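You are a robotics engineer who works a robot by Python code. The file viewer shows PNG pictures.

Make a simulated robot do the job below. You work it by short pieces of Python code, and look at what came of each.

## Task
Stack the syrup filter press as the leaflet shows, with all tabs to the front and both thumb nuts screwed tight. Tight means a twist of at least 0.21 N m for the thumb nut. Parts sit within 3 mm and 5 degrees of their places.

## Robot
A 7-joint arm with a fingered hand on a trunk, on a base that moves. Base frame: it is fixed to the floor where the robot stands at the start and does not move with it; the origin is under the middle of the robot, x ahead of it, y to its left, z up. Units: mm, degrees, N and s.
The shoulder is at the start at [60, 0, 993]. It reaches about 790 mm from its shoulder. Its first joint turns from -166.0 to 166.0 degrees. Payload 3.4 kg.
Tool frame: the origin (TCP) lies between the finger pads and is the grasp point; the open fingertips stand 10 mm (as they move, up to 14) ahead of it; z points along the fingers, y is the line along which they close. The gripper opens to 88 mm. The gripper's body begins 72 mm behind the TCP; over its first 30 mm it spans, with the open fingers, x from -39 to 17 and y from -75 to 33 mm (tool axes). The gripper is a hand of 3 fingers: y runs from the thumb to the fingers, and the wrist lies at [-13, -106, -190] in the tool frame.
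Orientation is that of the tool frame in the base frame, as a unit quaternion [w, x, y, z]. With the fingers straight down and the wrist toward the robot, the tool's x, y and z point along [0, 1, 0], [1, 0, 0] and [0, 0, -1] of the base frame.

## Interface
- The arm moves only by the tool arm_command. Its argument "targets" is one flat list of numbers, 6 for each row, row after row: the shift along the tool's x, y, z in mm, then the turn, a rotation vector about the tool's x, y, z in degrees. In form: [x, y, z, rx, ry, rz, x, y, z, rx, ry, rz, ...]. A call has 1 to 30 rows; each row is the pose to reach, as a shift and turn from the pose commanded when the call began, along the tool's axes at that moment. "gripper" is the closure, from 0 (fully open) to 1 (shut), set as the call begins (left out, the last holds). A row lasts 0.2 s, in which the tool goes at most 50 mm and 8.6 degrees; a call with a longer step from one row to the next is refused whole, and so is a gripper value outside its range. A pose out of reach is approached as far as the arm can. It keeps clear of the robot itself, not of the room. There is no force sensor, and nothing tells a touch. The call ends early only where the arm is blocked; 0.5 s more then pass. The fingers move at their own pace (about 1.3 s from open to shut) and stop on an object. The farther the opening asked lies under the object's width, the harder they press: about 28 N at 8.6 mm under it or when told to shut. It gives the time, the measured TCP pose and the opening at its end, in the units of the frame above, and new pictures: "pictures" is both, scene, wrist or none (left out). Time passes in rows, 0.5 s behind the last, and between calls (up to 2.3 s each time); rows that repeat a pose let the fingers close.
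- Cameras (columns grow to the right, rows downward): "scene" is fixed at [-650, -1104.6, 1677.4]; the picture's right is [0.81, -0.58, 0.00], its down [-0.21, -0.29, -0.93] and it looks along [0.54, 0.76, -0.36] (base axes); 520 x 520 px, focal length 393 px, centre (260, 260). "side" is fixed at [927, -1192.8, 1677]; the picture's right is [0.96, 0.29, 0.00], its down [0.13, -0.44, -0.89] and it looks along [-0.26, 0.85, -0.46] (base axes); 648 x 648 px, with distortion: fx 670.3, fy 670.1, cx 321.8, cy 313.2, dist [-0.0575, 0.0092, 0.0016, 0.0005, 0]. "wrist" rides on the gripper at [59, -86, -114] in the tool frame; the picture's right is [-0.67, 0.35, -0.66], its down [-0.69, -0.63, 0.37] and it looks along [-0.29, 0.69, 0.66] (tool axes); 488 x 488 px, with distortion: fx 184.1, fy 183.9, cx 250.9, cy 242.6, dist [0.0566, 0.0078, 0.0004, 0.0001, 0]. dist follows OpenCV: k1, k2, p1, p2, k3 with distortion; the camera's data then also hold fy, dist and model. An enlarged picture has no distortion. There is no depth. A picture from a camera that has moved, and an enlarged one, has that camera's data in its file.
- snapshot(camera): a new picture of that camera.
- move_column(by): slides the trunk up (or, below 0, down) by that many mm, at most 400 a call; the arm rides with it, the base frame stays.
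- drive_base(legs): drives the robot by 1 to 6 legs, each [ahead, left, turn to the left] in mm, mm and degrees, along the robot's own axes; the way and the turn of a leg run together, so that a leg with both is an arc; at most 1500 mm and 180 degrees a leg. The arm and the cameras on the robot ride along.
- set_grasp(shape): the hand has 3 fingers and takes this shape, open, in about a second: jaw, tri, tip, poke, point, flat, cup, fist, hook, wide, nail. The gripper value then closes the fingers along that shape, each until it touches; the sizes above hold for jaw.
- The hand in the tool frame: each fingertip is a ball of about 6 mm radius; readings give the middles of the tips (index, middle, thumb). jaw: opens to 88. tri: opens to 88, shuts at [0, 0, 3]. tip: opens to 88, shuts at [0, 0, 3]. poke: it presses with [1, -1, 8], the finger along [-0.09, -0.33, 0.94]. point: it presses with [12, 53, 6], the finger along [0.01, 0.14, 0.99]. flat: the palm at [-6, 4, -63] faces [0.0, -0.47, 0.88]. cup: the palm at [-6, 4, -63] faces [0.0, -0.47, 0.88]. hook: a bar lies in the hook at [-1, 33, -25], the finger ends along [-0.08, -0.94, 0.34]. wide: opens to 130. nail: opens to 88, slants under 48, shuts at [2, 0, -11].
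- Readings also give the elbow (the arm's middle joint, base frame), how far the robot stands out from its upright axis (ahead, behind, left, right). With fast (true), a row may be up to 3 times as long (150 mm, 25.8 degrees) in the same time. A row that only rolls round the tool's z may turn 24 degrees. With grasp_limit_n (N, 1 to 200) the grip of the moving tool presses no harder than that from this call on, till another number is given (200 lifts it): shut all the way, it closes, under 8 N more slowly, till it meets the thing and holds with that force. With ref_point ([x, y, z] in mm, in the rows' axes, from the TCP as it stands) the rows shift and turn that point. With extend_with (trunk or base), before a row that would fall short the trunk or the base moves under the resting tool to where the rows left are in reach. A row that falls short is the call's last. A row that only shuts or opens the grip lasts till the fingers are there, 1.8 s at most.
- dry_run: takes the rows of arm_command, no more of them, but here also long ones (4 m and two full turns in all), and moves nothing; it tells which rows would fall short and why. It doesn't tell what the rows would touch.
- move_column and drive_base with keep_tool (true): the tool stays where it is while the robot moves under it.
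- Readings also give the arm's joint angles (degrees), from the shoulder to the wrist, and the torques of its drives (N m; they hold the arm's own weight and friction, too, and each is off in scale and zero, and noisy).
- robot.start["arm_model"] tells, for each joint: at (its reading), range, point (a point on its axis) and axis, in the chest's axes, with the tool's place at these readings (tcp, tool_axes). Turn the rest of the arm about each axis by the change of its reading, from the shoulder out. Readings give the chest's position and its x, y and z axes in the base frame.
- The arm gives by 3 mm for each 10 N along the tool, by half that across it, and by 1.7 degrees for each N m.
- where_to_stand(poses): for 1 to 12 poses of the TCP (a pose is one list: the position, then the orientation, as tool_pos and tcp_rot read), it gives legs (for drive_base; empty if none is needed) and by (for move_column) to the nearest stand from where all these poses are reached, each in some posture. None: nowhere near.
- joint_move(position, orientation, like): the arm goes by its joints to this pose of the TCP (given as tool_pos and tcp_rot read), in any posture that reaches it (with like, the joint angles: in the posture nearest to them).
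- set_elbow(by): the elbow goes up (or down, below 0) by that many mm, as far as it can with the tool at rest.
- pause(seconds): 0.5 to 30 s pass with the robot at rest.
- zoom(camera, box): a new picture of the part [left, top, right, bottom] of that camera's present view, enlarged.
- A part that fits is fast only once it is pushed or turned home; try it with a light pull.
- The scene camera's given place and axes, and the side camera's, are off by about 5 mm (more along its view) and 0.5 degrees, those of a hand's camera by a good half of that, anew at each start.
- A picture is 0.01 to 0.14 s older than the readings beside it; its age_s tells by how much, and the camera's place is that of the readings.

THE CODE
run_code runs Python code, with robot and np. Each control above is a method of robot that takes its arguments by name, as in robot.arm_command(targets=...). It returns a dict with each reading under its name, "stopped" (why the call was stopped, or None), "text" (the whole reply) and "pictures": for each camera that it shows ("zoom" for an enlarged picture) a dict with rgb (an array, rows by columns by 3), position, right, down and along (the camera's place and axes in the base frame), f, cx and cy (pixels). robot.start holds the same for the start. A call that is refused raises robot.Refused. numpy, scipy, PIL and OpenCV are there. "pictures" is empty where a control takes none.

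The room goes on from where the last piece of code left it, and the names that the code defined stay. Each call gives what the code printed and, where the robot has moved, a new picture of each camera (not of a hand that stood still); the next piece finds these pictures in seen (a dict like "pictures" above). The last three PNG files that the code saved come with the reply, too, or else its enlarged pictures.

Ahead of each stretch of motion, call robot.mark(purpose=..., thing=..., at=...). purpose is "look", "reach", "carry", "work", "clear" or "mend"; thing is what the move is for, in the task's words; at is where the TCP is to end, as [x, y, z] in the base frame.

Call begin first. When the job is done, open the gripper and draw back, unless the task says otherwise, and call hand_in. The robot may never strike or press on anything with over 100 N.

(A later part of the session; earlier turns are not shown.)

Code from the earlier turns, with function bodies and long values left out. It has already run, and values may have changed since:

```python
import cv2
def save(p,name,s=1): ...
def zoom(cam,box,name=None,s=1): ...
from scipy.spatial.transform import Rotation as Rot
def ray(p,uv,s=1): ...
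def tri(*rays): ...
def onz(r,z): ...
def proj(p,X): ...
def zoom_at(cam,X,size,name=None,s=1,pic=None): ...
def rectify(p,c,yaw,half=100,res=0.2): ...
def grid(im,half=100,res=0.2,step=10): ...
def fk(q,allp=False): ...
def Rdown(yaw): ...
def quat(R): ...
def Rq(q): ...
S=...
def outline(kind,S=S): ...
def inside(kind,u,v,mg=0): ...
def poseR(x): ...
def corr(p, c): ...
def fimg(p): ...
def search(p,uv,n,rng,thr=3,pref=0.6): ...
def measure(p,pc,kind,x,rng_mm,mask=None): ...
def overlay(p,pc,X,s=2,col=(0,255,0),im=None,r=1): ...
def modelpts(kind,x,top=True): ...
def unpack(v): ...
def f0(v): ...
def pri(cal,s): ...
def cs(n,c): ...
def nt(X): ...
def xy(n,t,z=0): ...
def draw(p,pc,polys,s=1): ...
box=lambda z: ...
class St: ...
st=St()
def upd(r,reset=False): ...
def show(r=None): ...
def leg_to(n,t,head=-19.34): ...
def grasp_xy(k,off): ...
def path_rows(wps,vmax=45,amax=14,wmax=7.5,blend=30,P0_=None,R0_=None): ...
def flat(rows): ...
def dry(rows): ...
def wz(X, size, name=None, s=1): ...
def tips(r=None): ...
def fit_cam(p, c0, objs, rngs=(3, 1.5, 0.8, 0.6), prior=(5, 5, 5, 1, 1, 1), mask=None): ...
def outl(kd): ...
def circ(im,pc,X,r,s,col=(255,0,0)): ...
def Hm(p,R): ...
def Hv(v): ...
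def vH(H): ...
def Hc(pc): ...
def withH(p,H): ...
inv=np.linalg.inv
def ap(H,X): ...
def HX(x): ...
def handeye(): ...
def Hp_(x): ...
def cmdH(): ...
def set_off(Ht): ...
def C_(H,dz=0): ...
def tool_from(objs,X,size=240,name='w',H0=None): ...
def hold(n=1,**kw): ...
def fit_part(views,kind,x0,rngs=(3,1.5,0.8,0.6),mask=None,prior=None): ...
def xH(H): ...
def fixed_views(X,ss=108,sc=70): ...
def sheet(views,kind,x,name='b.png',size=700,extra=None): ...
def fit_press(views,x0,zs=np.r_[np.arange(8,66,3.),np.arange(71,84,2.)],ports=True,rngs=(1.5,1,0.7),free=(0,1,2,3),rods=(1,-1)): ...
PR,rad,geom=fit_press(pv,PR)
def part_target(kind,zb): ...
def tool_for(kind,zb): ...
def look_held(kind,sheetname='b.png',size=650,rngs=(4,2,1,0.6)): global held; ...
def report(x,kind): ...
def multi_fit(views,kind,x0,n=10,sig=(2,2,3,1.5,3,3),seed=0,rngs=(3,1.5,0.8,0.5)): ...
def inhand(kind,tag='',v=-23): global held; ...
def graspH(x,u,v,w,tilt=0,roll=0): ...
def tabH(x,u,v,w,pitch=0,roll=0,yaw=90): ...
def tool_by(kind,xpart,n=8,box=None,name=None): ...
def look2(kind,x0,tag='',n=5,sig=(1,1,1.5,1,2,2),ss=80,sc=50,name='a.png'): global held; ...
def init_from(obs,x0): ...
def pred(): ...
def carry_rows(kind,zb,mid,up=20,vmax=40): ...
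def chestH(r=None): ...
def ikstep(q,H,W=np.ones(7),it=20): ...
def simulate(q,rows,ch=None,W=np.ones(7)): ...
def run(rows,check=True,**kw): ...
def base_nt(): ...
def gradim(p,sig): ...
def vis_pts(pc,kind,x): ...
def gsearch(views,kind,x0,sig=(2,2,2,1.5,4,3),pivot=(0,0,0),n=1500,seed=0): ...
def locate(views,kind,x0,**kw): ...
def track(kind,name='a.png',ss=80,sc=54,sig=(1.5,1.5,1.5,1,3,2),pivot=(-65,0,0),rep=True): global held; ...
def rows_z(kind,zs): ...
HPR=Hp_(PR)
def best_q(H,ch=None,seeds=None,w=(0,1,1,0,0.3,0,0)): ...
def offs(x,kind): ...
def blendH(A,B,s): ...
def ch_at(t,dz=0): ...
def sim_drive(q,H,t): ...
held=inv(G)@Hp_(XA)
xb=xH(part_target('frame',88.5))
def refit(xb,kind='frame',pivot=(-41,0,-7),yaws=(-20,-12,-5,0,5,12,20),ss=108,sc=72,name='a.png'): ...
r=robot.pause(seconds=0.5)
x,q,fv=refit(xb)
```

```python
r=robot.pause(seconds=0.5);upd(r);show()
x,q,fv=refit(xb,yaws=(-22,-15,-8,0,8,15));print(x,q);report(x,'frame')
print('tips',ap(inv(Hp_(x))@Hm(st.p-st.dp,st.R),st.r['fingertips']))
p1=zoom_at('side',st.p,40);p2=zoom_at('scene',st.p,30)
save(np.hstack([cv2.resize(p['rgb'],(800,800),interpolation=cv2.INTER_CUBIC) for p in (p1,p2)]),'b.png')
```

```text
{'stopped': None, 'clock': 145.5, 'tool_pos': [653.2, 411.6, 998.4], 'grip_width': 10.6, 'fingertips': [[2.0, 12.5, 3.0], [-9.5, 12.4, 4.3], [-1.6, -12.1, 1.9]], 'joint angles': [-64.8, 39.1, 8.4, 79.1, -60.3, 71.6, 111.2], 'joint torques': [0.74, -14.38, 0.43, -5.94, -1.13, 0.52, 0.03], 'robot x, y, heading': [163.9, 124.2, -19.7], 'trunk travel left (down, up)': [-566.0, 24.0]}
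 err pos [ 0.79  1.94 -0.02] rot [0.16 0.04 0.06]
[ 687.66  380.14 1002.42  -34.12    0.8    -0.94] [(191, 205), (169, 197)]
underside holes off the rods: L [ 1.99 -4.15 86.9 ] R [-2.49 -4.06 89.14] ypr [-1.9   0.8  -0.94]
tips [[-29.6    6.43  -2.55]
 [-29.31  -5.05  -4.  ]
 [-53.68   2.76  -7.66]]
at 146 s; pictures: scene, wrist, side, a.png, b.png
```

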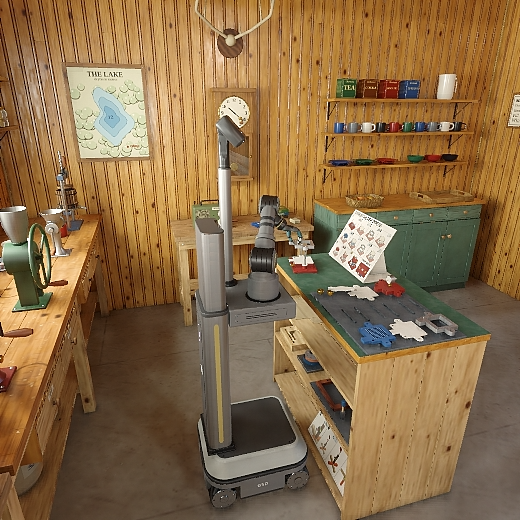

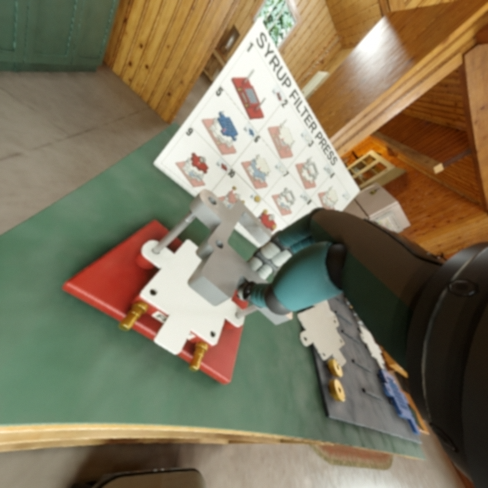

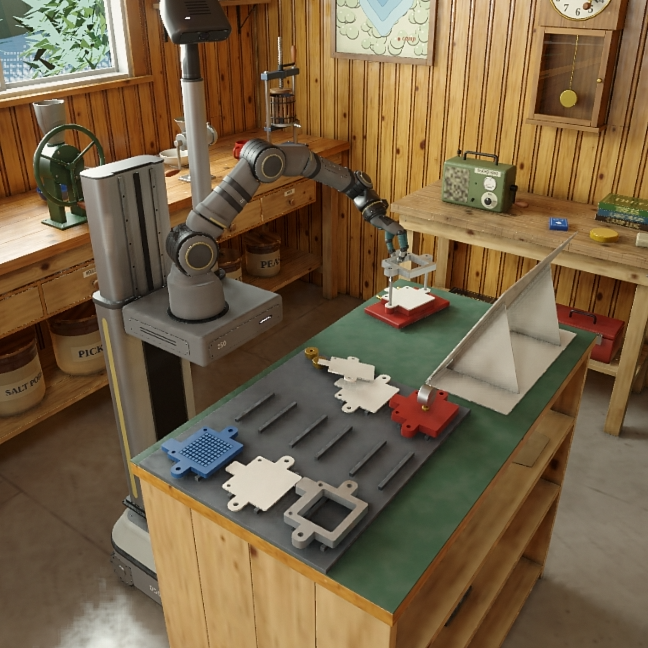

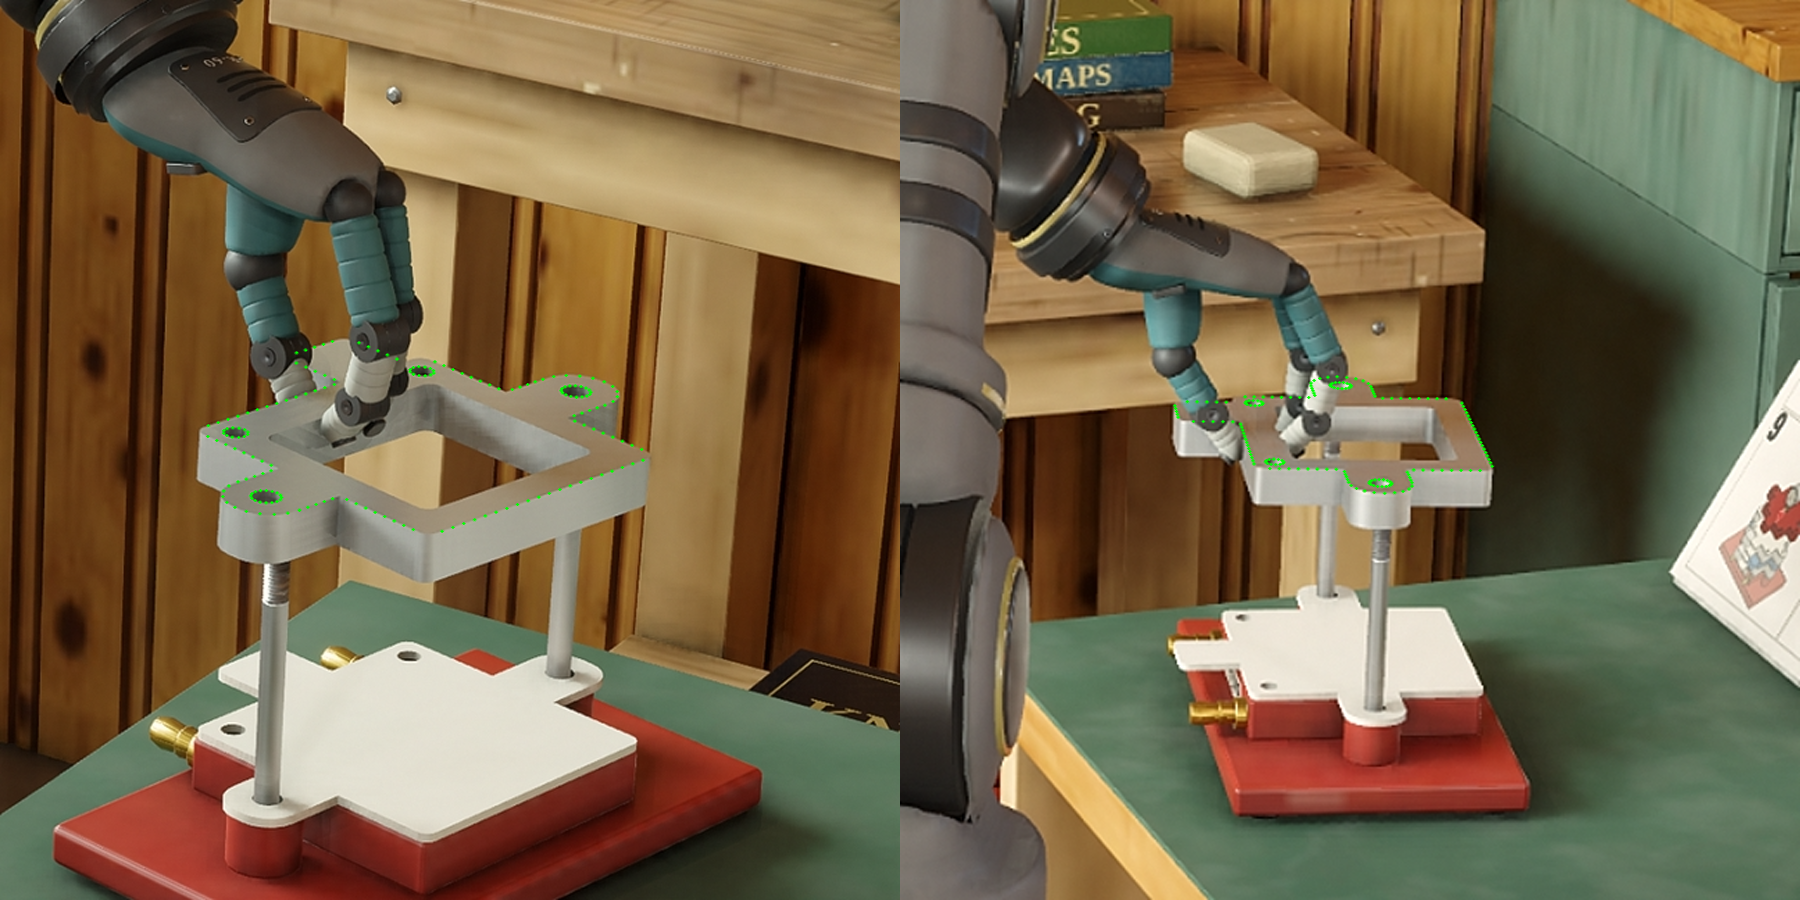

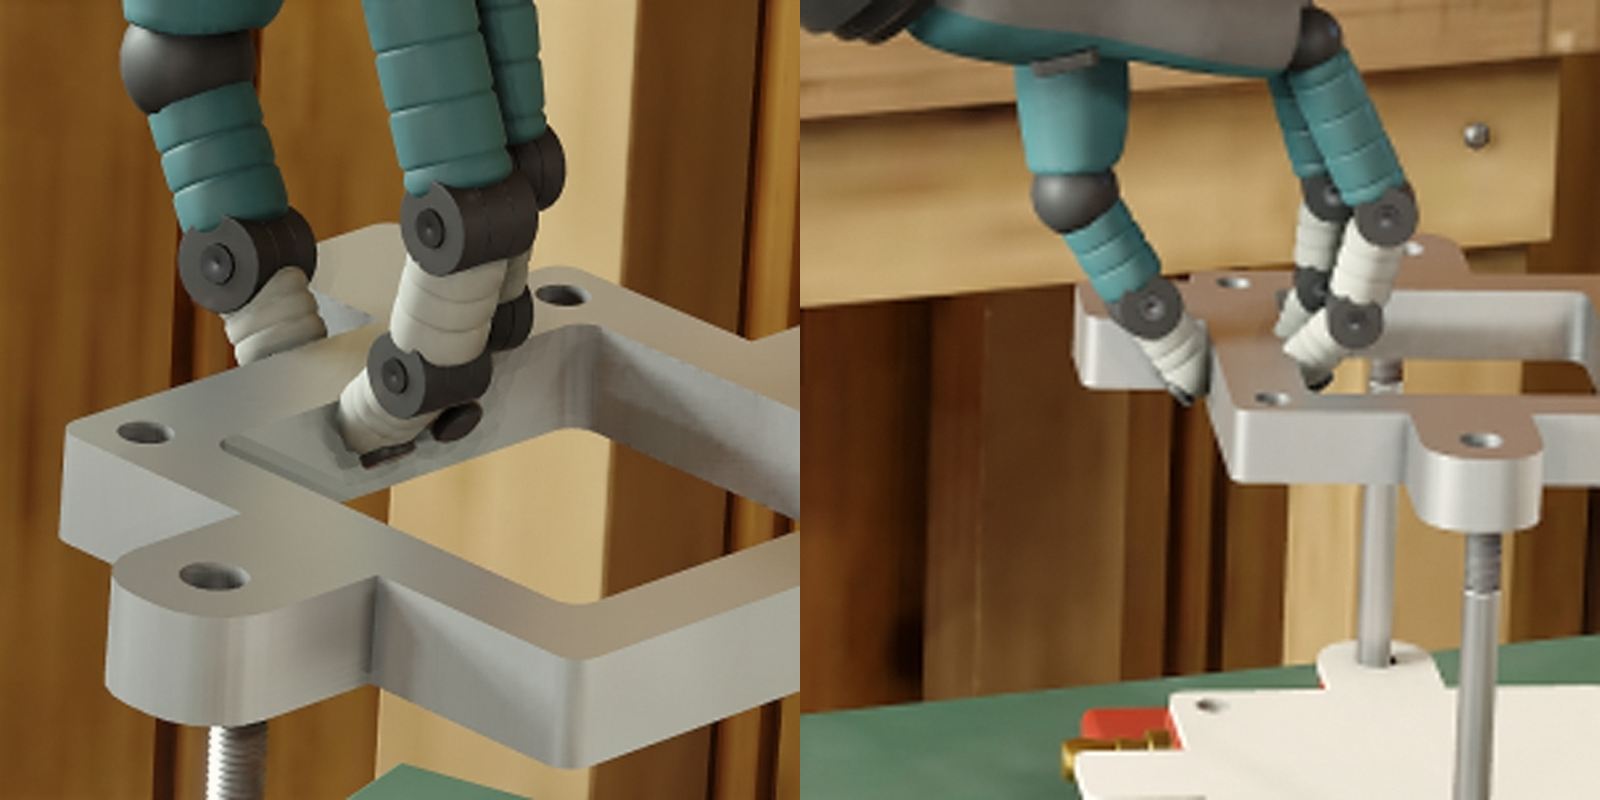

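```python
Hact=Hm(st.p-st.dp,st.R)
pv=np.array([-41,0,-7.])
x0=xH(Hp_(x)@Hm(pv,Rot.from_euler('z',1.9,degrees=True).as_matrix())@Hm(-pv,np.eye(3)))
held=inv(Hact)@Hp_(x0)
p,R=C_(tool_for('frame',89.5));print(p-st.p,p-st.cp)
p=p+0.8*HPR[:3,1]
run([(p,R)]);show()
x,q,fv=refit(xb,yaws=(-15,-8,0,8,15));print(x,q);report(x,'frame')
print('tips',ap(inv(Hp_(x))@Hm(st.p-st.dp,st.R),st.r['fingertips']))
```

```text
[1.38 2.13 0.96] [2.17 4.07 0.94]
{'stopped': None, 'clock': 146.3, 'tool_pos': [655.0, 415.5, 999.9], 'grip_width': 10.7, 'fingertips': [[2.0, 12.5, 3.0], [-9.5, 12.4, 4.3], [-3.4, -12.3, 2.1]], 'joint angles': [-65.4, 39.7, 8.0, 78.3, -61.2, 71.6, 112.3], 'joint torques': [1.08, -14.31, 0.37, -6.15, -1.1, 0.63, -0.01], 'robot x, y, heading': [163.9, 124.2, -19.7], 'trunk travel left (down, up)': [-566.0, 24.0]}
 err pos [-0.01  1.09  0.54] rot [-0.03 -0.09 -0.08]
[ 691.05  385.73 1003.65  -31.03    0.12   -1.31] [(193, 205), (168, 198)]
underside holes off the rods: L [-1.58  2.28 87.7 ] R [ 1.27  2.35 90.8 ] ypr [ 1.2   0.12 -1.31]
tips [[-29.74   5.73  -1.66]
 [-30.07  -5.71  -3.38]
 [-54.19   1.74  -7.23]]
at 146 s; pictures: scene, wrist, side, a.png
```

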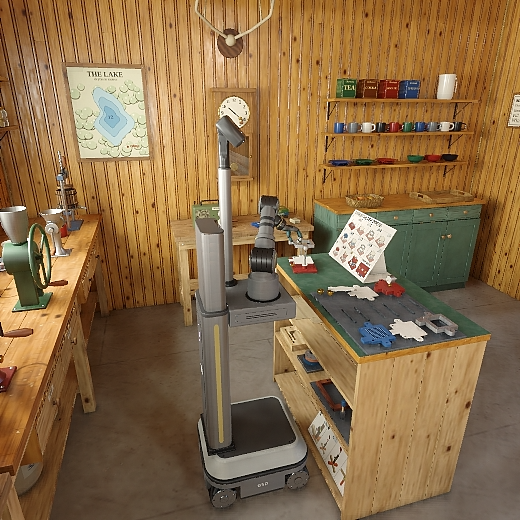

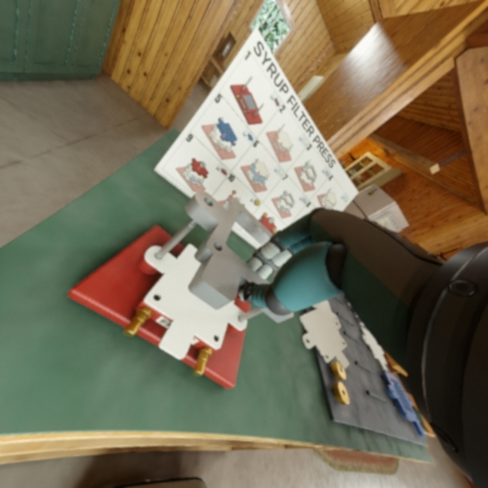

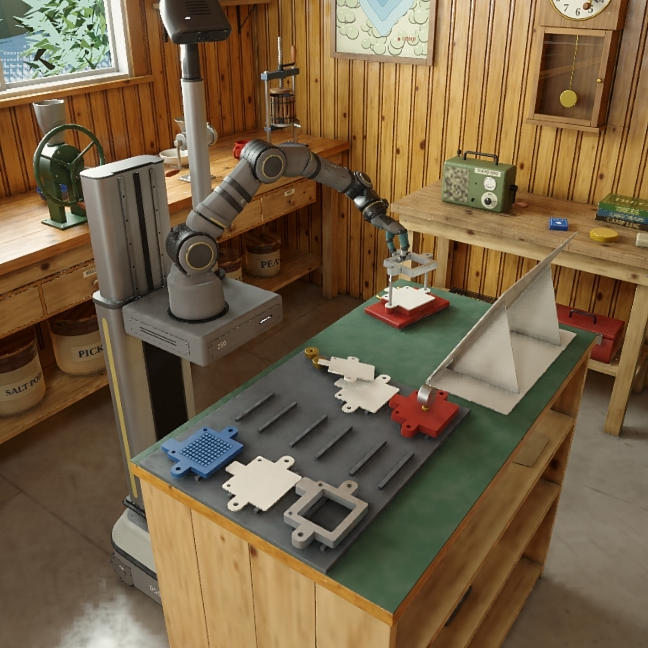

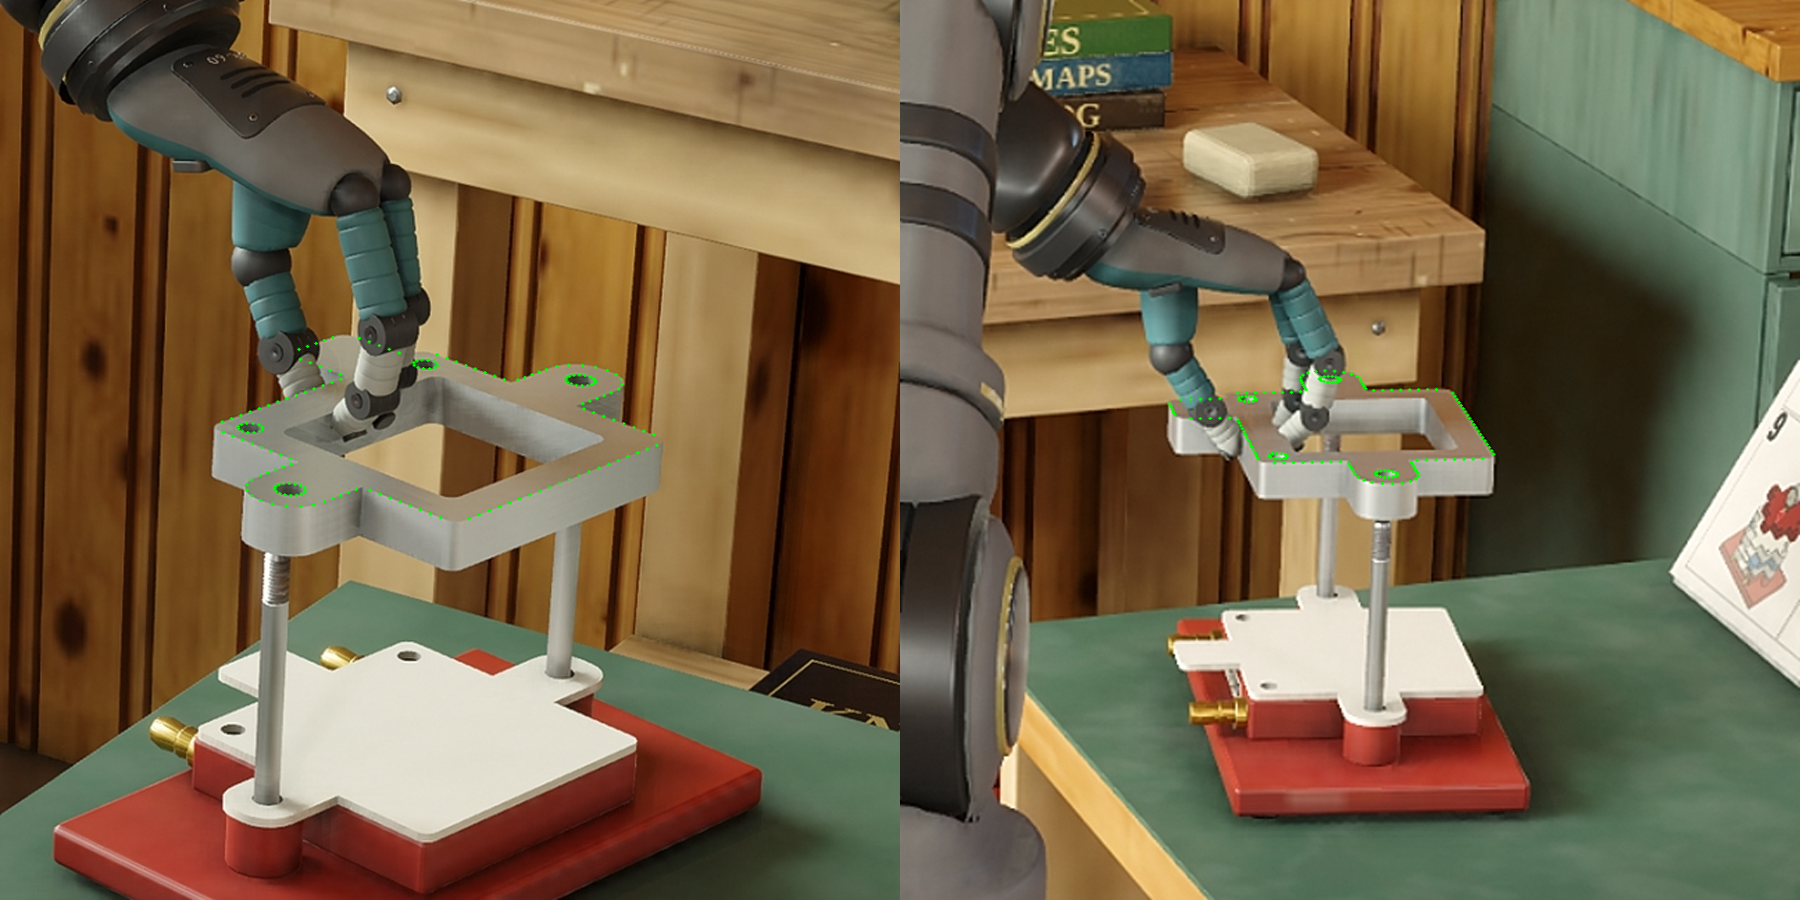

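```python
Hact=Hm(st.p-st.dp,st.R)
x0=xH(Hp_(x)@Hm(pv,Rot.from_euler('z',0.3,degrees=True).as_matrix())@Hm(-pv,np.eye(3)))
held=inv(Hact)@Hp_(x0)
def tgt(zb,roll=-1.0,ev=1.4,eu=-0.45):
    H=HPR@Hm([0,0,zb],Rot.from_euler('x',roll,degrees=True).as_matrix())@Hm([0,0,16],np.eye(3))@inv(held)
    p,R=C_(H);return (p-ev*HPR[:3,1]-eu*HPR[:3,0],R)
run([tgt(89.5),tgt(88),tgt(85),tgt(81.5)]);show()
x,q,fv=refit(xH(part_target('frame',83)),yaws=(-8,0,8));print(x,q);report(x,'frame')
print('tips',ap(inv(Hp_(x))@Hm(st.p-st.dp,st.R),st.r['fingertips']))
```

```text
{'stopped': None, 'clock': 147.4, 'tool_pos': [655.4, 413.6, 992.5], 'grip_width': 10.7, 'fingertips': [[2.0, 12.5, 3.0], [-9.5, 12.4, 4.3], [-3.4, -12.3, 2.1]], 'joint angles': [-65.8, 40.6, 7.7, 78.4, -61.1, 72.1, 114.1], 'joint torques': [0.61, -14.31, 0.44, -5.77, -1.2, 0.49, 0.12], 'robot x, y, heading': [163.9, 124.2, -19.7], 'trunk travel left (down, up)': [-566.0, 24.0]}
 err pos [1.36 0.91 0.42] rot [-0.25  0.07  0.11]
[689.15 383.8  997.22 -32.57  -0.28  -1.04] [(199, 211), (174, 195)]
underside holes off the rods: L [-0.23 -0.27 81.59] R [-1.05 -0.25 84.06] ypr [-0.34 -0.28 -1.04]
tips [[-27.93   5.89  -2.41]
 [-28.24  -5.56  -4.09]
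 [-52.39   1.81  -7.88]]
at 147 s; pictures: scene, wrist, side, a.png
```

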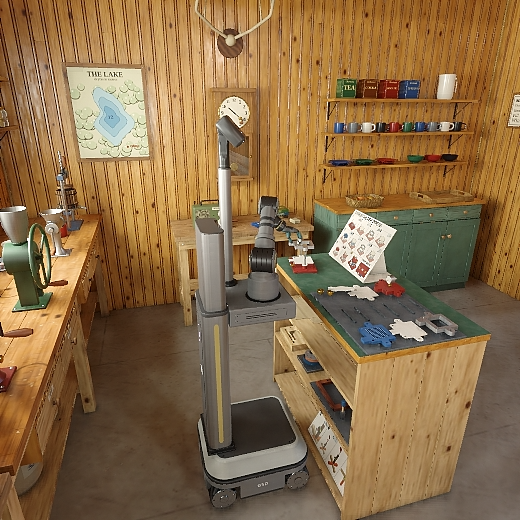

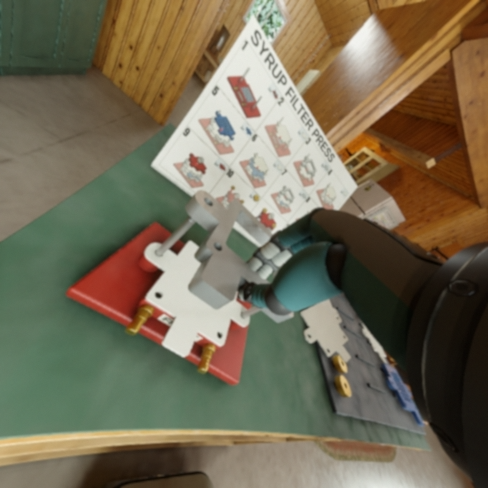

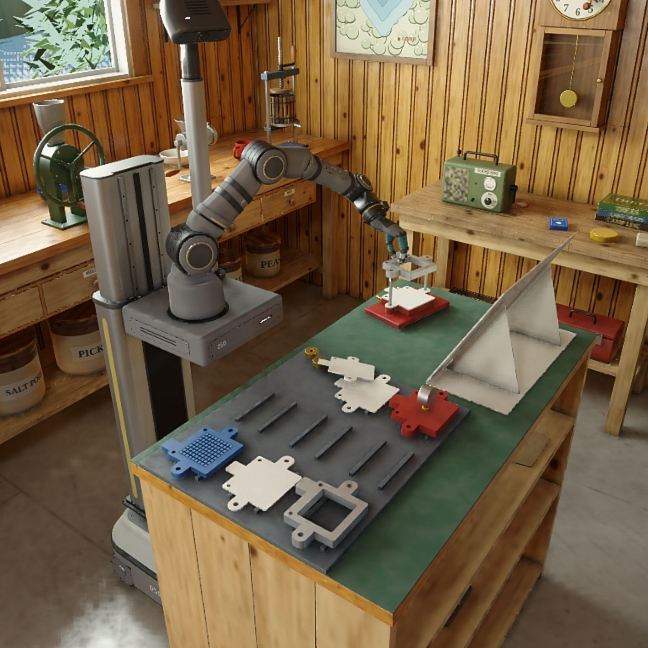

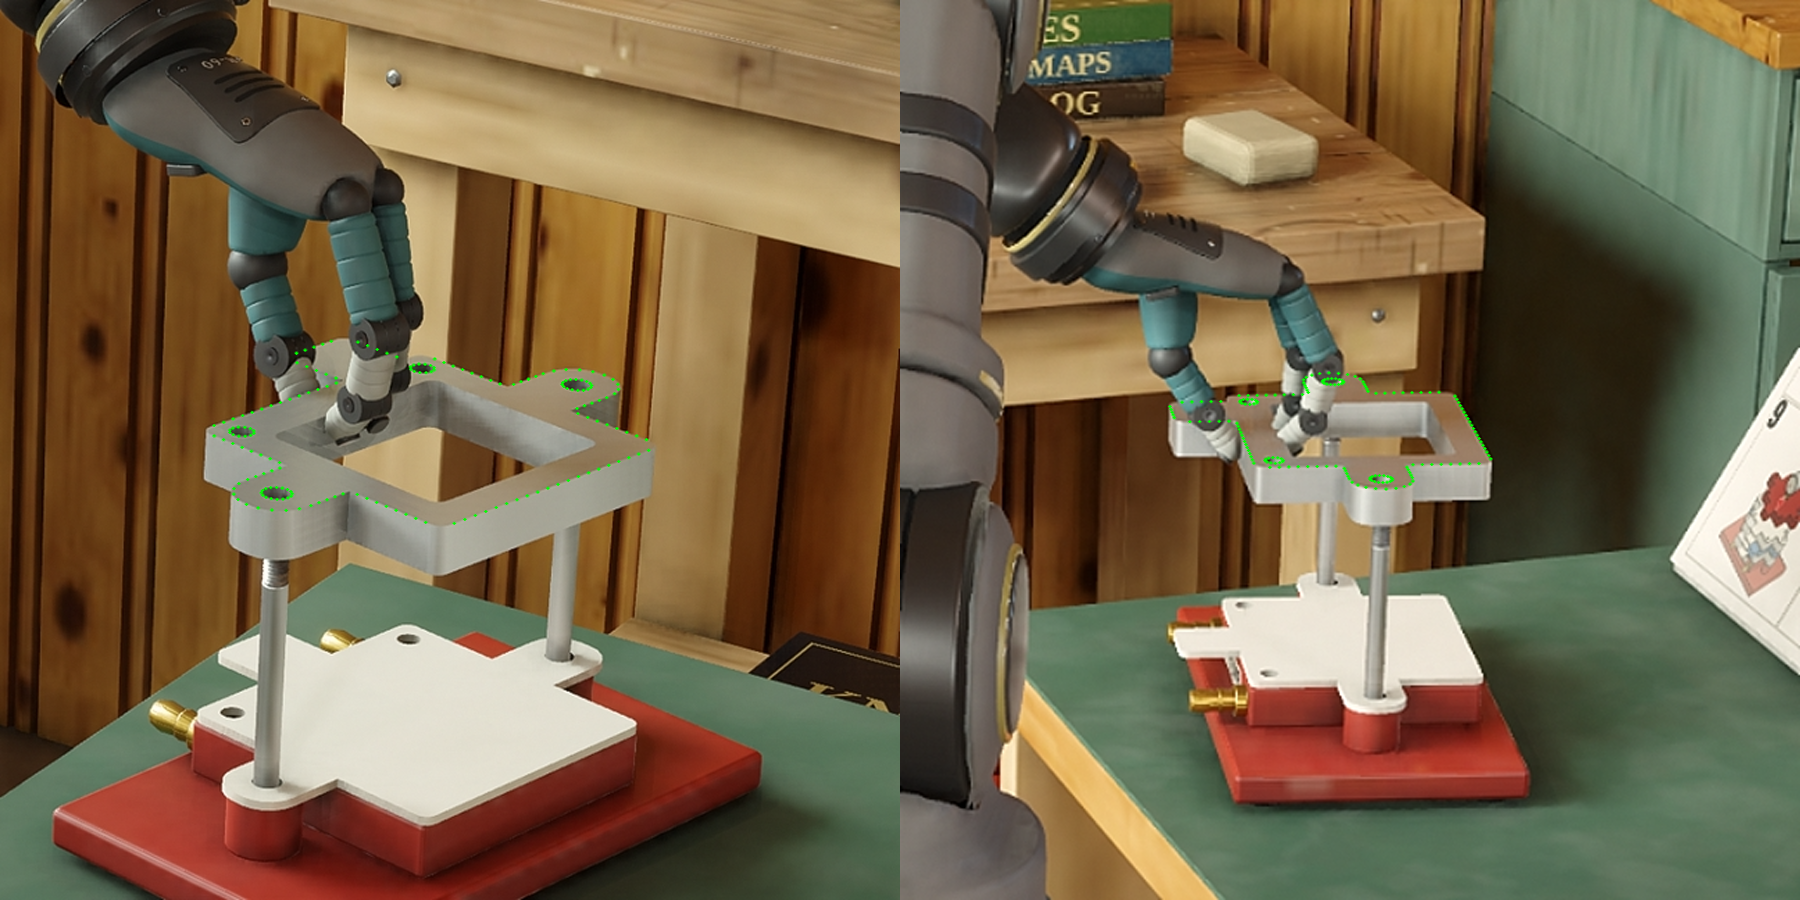

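```python
held=inv(Hm(st.p-st.dp,st.R))@Hp_(x)
def tgt(zb,roll=0,ev=0.9,eu=0.0,kind='frame',pitch=0):
    H=HPR@Hm([0,0,zb],Rot.from_euler('yx',[pitch,roll],degrees=True).as_matrix())@Hm([0,0,S['t_'+kind]],np.eye(3))@inv(held)
    p,R=C_(H);return (p-ev*HPR[:3,1]-eu*HPR[:3,0],R)
run([tgt(78,-0.6),tgt(70,-0.2),tgt(59),tgt(46),tgt(32),tgt(19),tgt(9),tgt(4)]);show()
x,q,fv=refit(xH(part_target('frame',4)),yaws=(0,));print(x,q);report(x,'frame')
print('tips',ap(inv(Hp_(x))@Hm(st.p-st.dp,st.R),st.r['fingertips']))
```

```text
{'stopped': None, 'clock': 149.6, 'tool_pos': [655.2, 414.9, 913.0], 'grip_width': 5.9, 'fingertips': [[2.0, 6.3, 2.0], [-9.2, 2.5, 0.8], [-1.6, -0.4, -0.7]], 'joint angles': [-67.1, 48.5, 5.5, 80.5, -64.6, 65.4, 123.7], 'joint torques': [0.5, -14.73, 1.08, -4.88, -0.41, 0.5, -0.01], 'robot x, y, heading': [164.0, 124.2, -19.7], 'trunk travel left (down, up)': [-566.0, 24.0]}
 err pos [-0.17  2.61 -0.96] rot [-0.04 -0.14  0.15]
[688.37 385.36 912.8  -30.44   0.93  -1.33] [(61, 86), (56, 114)]
underside holes off the rods: L [-4.59  0.5  -3.18] R [-0.31  0.6  -0.02] ypr [ 1.78  0.93 -1.33]
tips [[-33.31   7.52   1.32]
 [-38.12  -3.35   0.8 ]
 [-40.74   4.42   1.93]]
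at 150 s; pictures: scene, wrist, side, a.png
```

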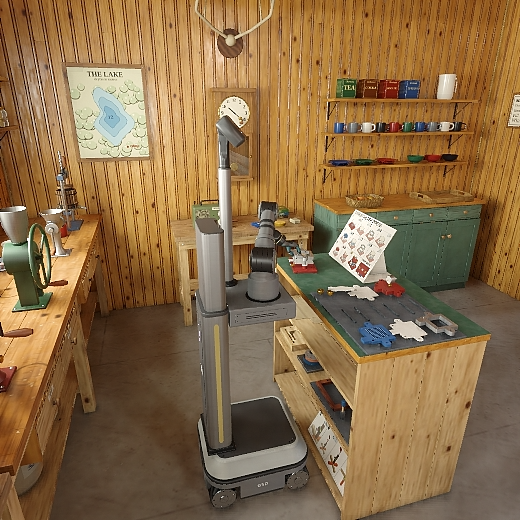

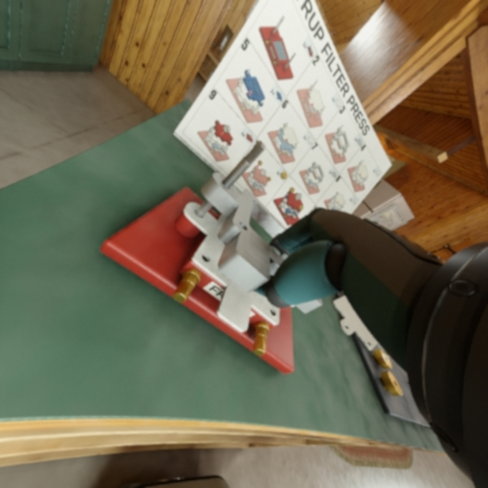

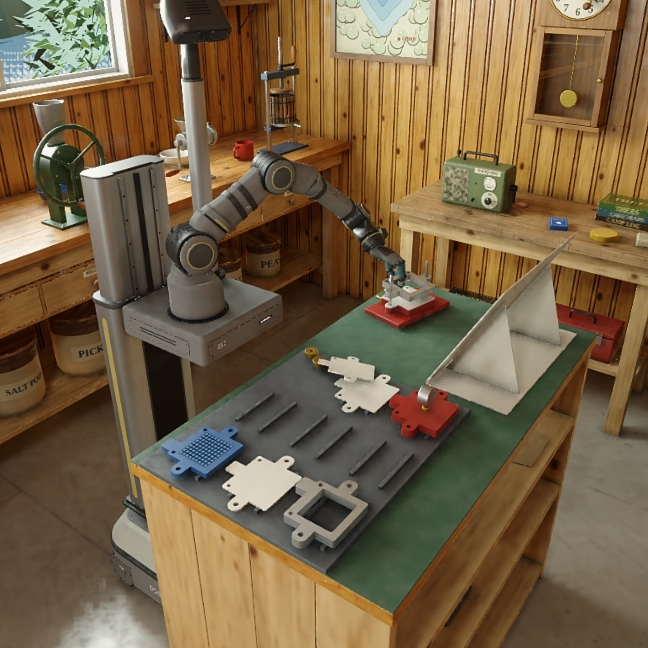

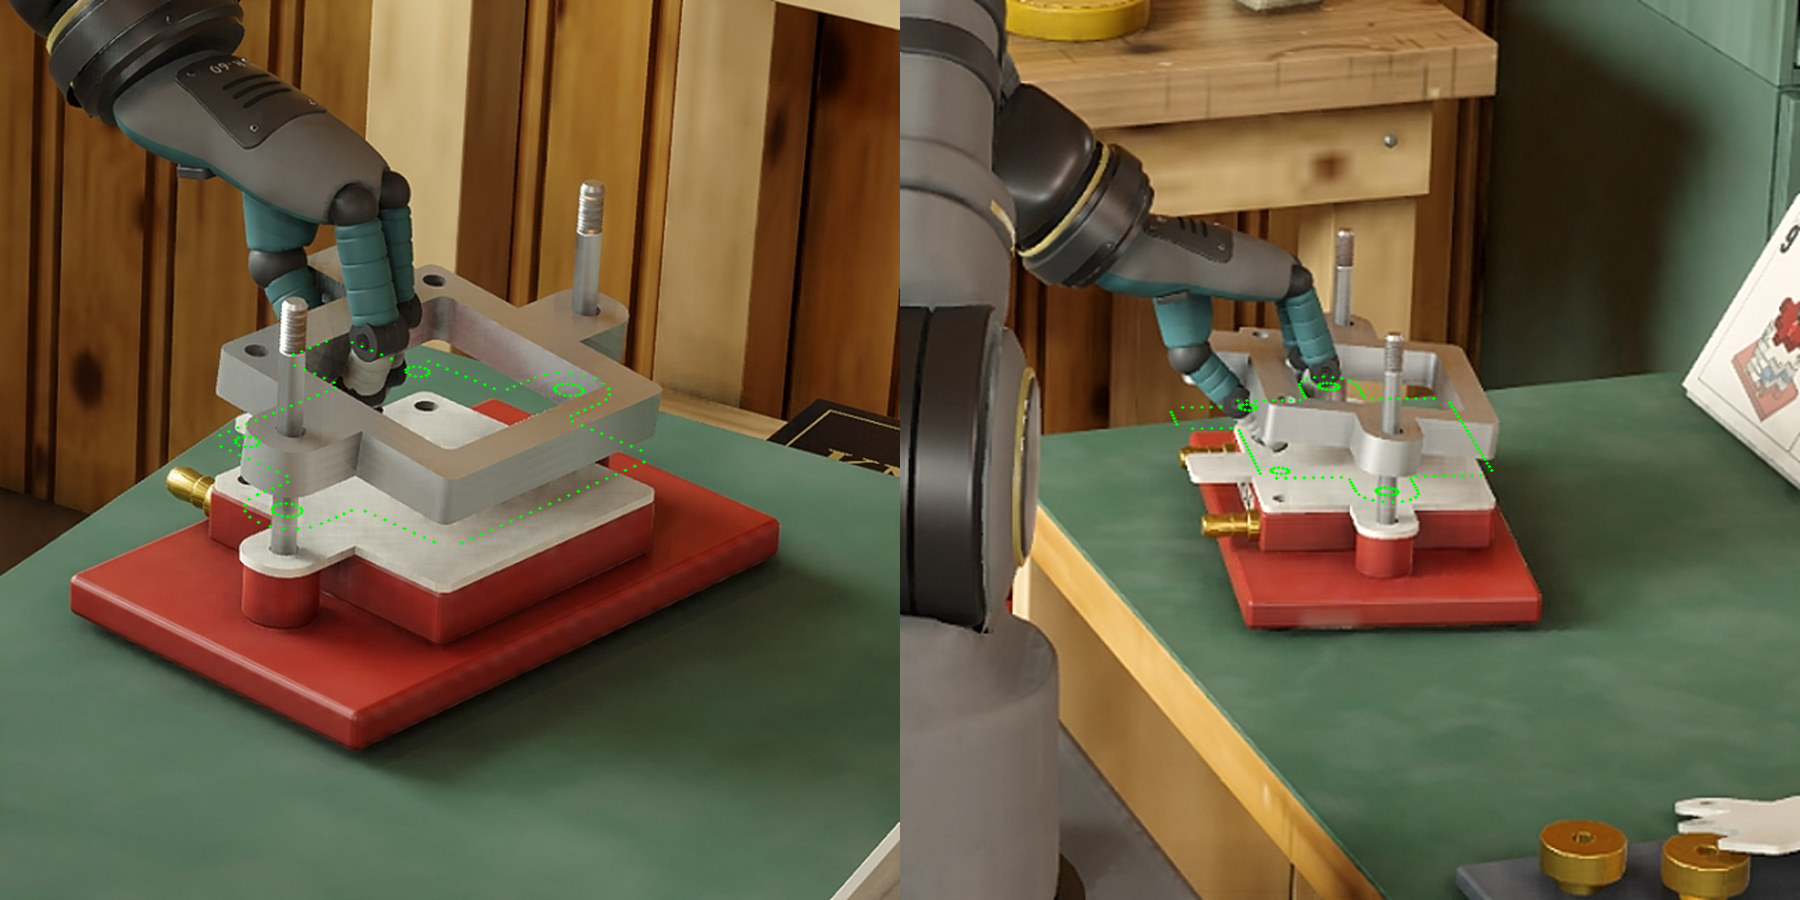

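```python
fv=fixed_views(xH(part_target('frame',15))[:3],100,70)
x0=xH(HPR@Hm([0,0,40],Rot.from_euler('y',4,degrees=True).as_matrix()))
x,q=locate(fv,'frame',x0,sig=(1,1,4,1,4,2));print(x,q);report(x,'frame')
print('tips in press',ap(inv(HPR)@Hm(st.p-st.dp,st.R),st.r['fingertips']))
print('press',fit_press(fv,PR)[:2])
sheet(fv,'frame',x,'a.png',900)
```

```text
[690.44 382.88 942.12 -32.31   6.1   -0.26] [(181, 198), (164, 186)]
underside holes off the rods: L [-0.76 -0.13 27.5 ] R [-0.9  -0.13 28.11] ypr [-0.09  6.1  -0.26]
tips in press [[-35.72   7.44  16.08]
 [-40.18  -3.58  15.9 ]
 [-43.03   4.13  16.89]]
press (array([689.68, 383.53, 897.88, -32.22,   0.  ,   0.  ]), array([3.98, 3.86, 3.47]))
at 150 s; pictures: a.png
```

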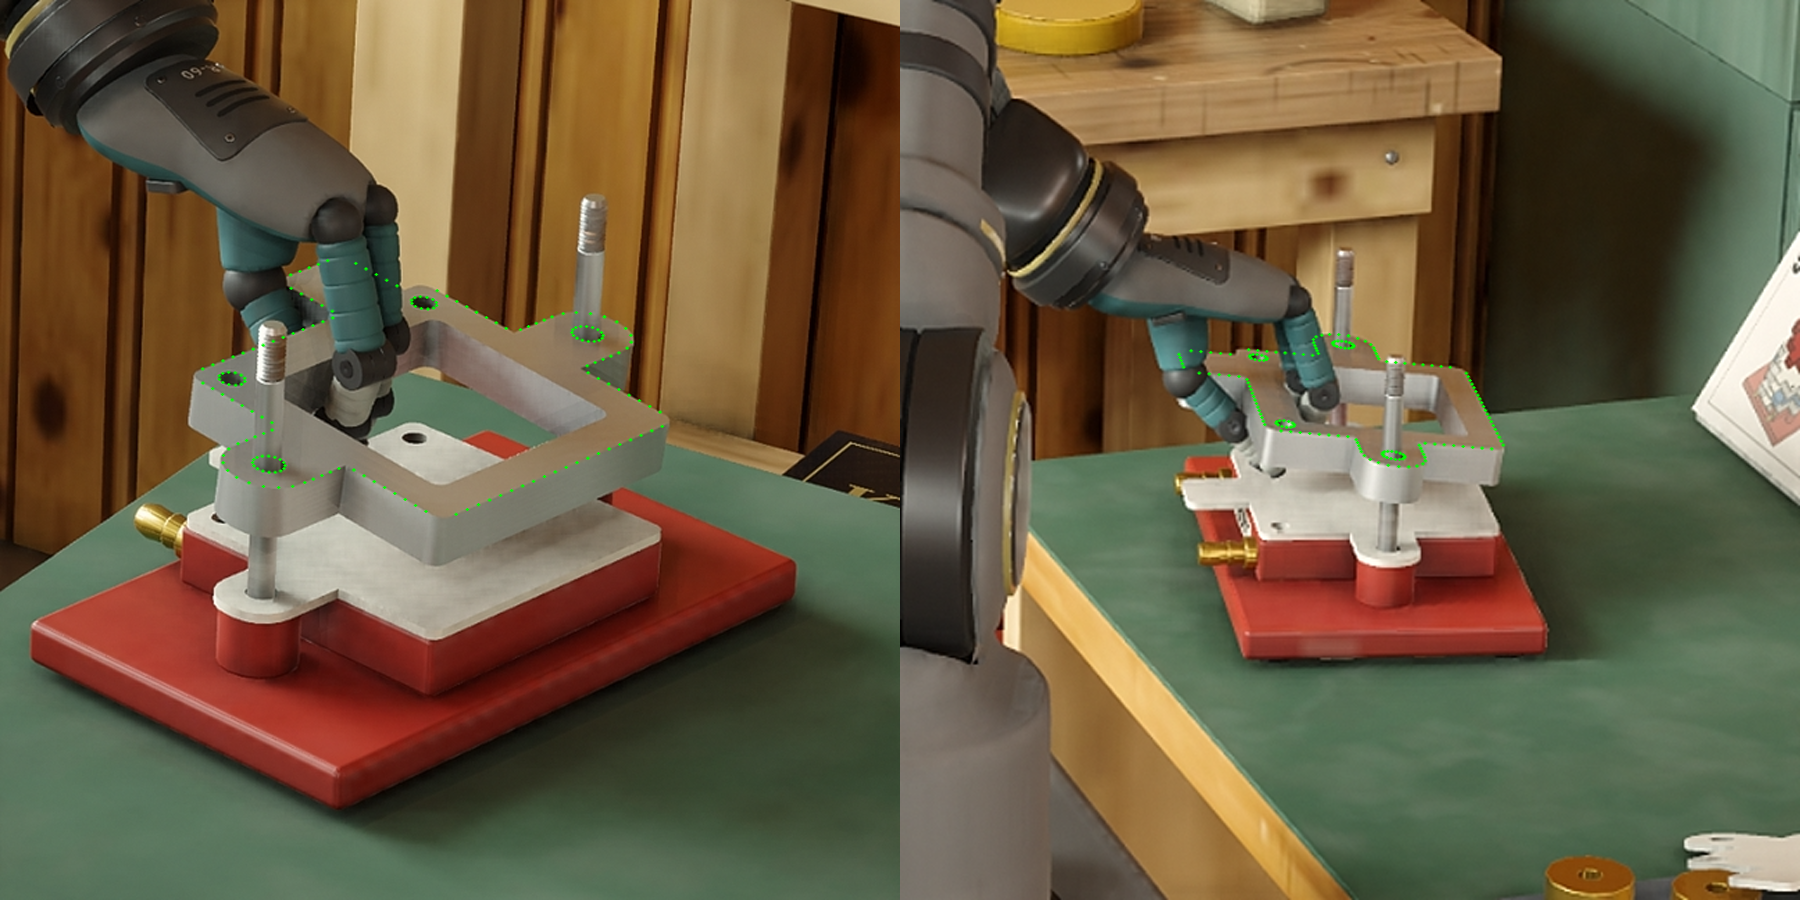

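```python
robot.mark(purpose='clear',thing='frame',at=[float(a) for a in st.cp+[0,0,110]])
hold(2,gripper=0.62);show()
fv=fixed_views(xH(part_target('frame',10))[:3],100,70)
best=None
for zb,pt in((3,0),(10,5),(18,5),(27,6)):
    x0=xH(HPR@Hm([0,0,zb+16],Rot.from_euler('y',pt,degrees=True).as_matrix()))
    xx,q=locate(fv,'frame',x0,sig=(1,1,3,1,3,2),n=600);s=sum(a for a,b in q)
    if best is None or s>best[2]: best=(xx,q,s)
x,q,_=best;print(x,q);report(x,'frame')
print('tips in press',ap(inv(HPR)@Hm(st.p-st.dp,st.R),st.r['fingertips']))
sheet(fv,'frame',x,'a.png',900)
```

```text
{'stopped': None, 'clock': 151.4, 'tool_pos': [655.3, 414.4, 916.0], 'grip_width': 35.3, 'fingertips': [[4.9, 22.8, 3.7], [-8.9, 23.0, 2.8], [-0.2, -26.6, 3.6]], 'joint angles': [-67.0, 48.4, 5.5, 80.5, -64.5, 65.4, 123.6], 'joint torques': [1.23, -12.09, 0.31, -4.16, -0.33, 0.31, -0.03], 'robot x, y, heading': [163.9, 124.2, -19.7], 'trunk travel left (down, up)': [-566.0, 24.0]}
 err pos [-0.07  2.11  2.04] rot [ 0.06 -0.09  0.16]
[689.24 383.68 917.6  -32.26  -0.08  -0.03] [(169, 188), (166, 188)]
underside holes off the rods: L [-0.5  -0.03  3.16] R [-0.59 -0.03  3.22] ypr [-0.04 -0.08 -0.03]
tips in press [[-18.85   9.15  21.64]
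 [-19.49  -4.66  22.07]
 [-66.88   6.61   9.25]]
at 151 s; pictures: scene, wrist, side, a.png
```

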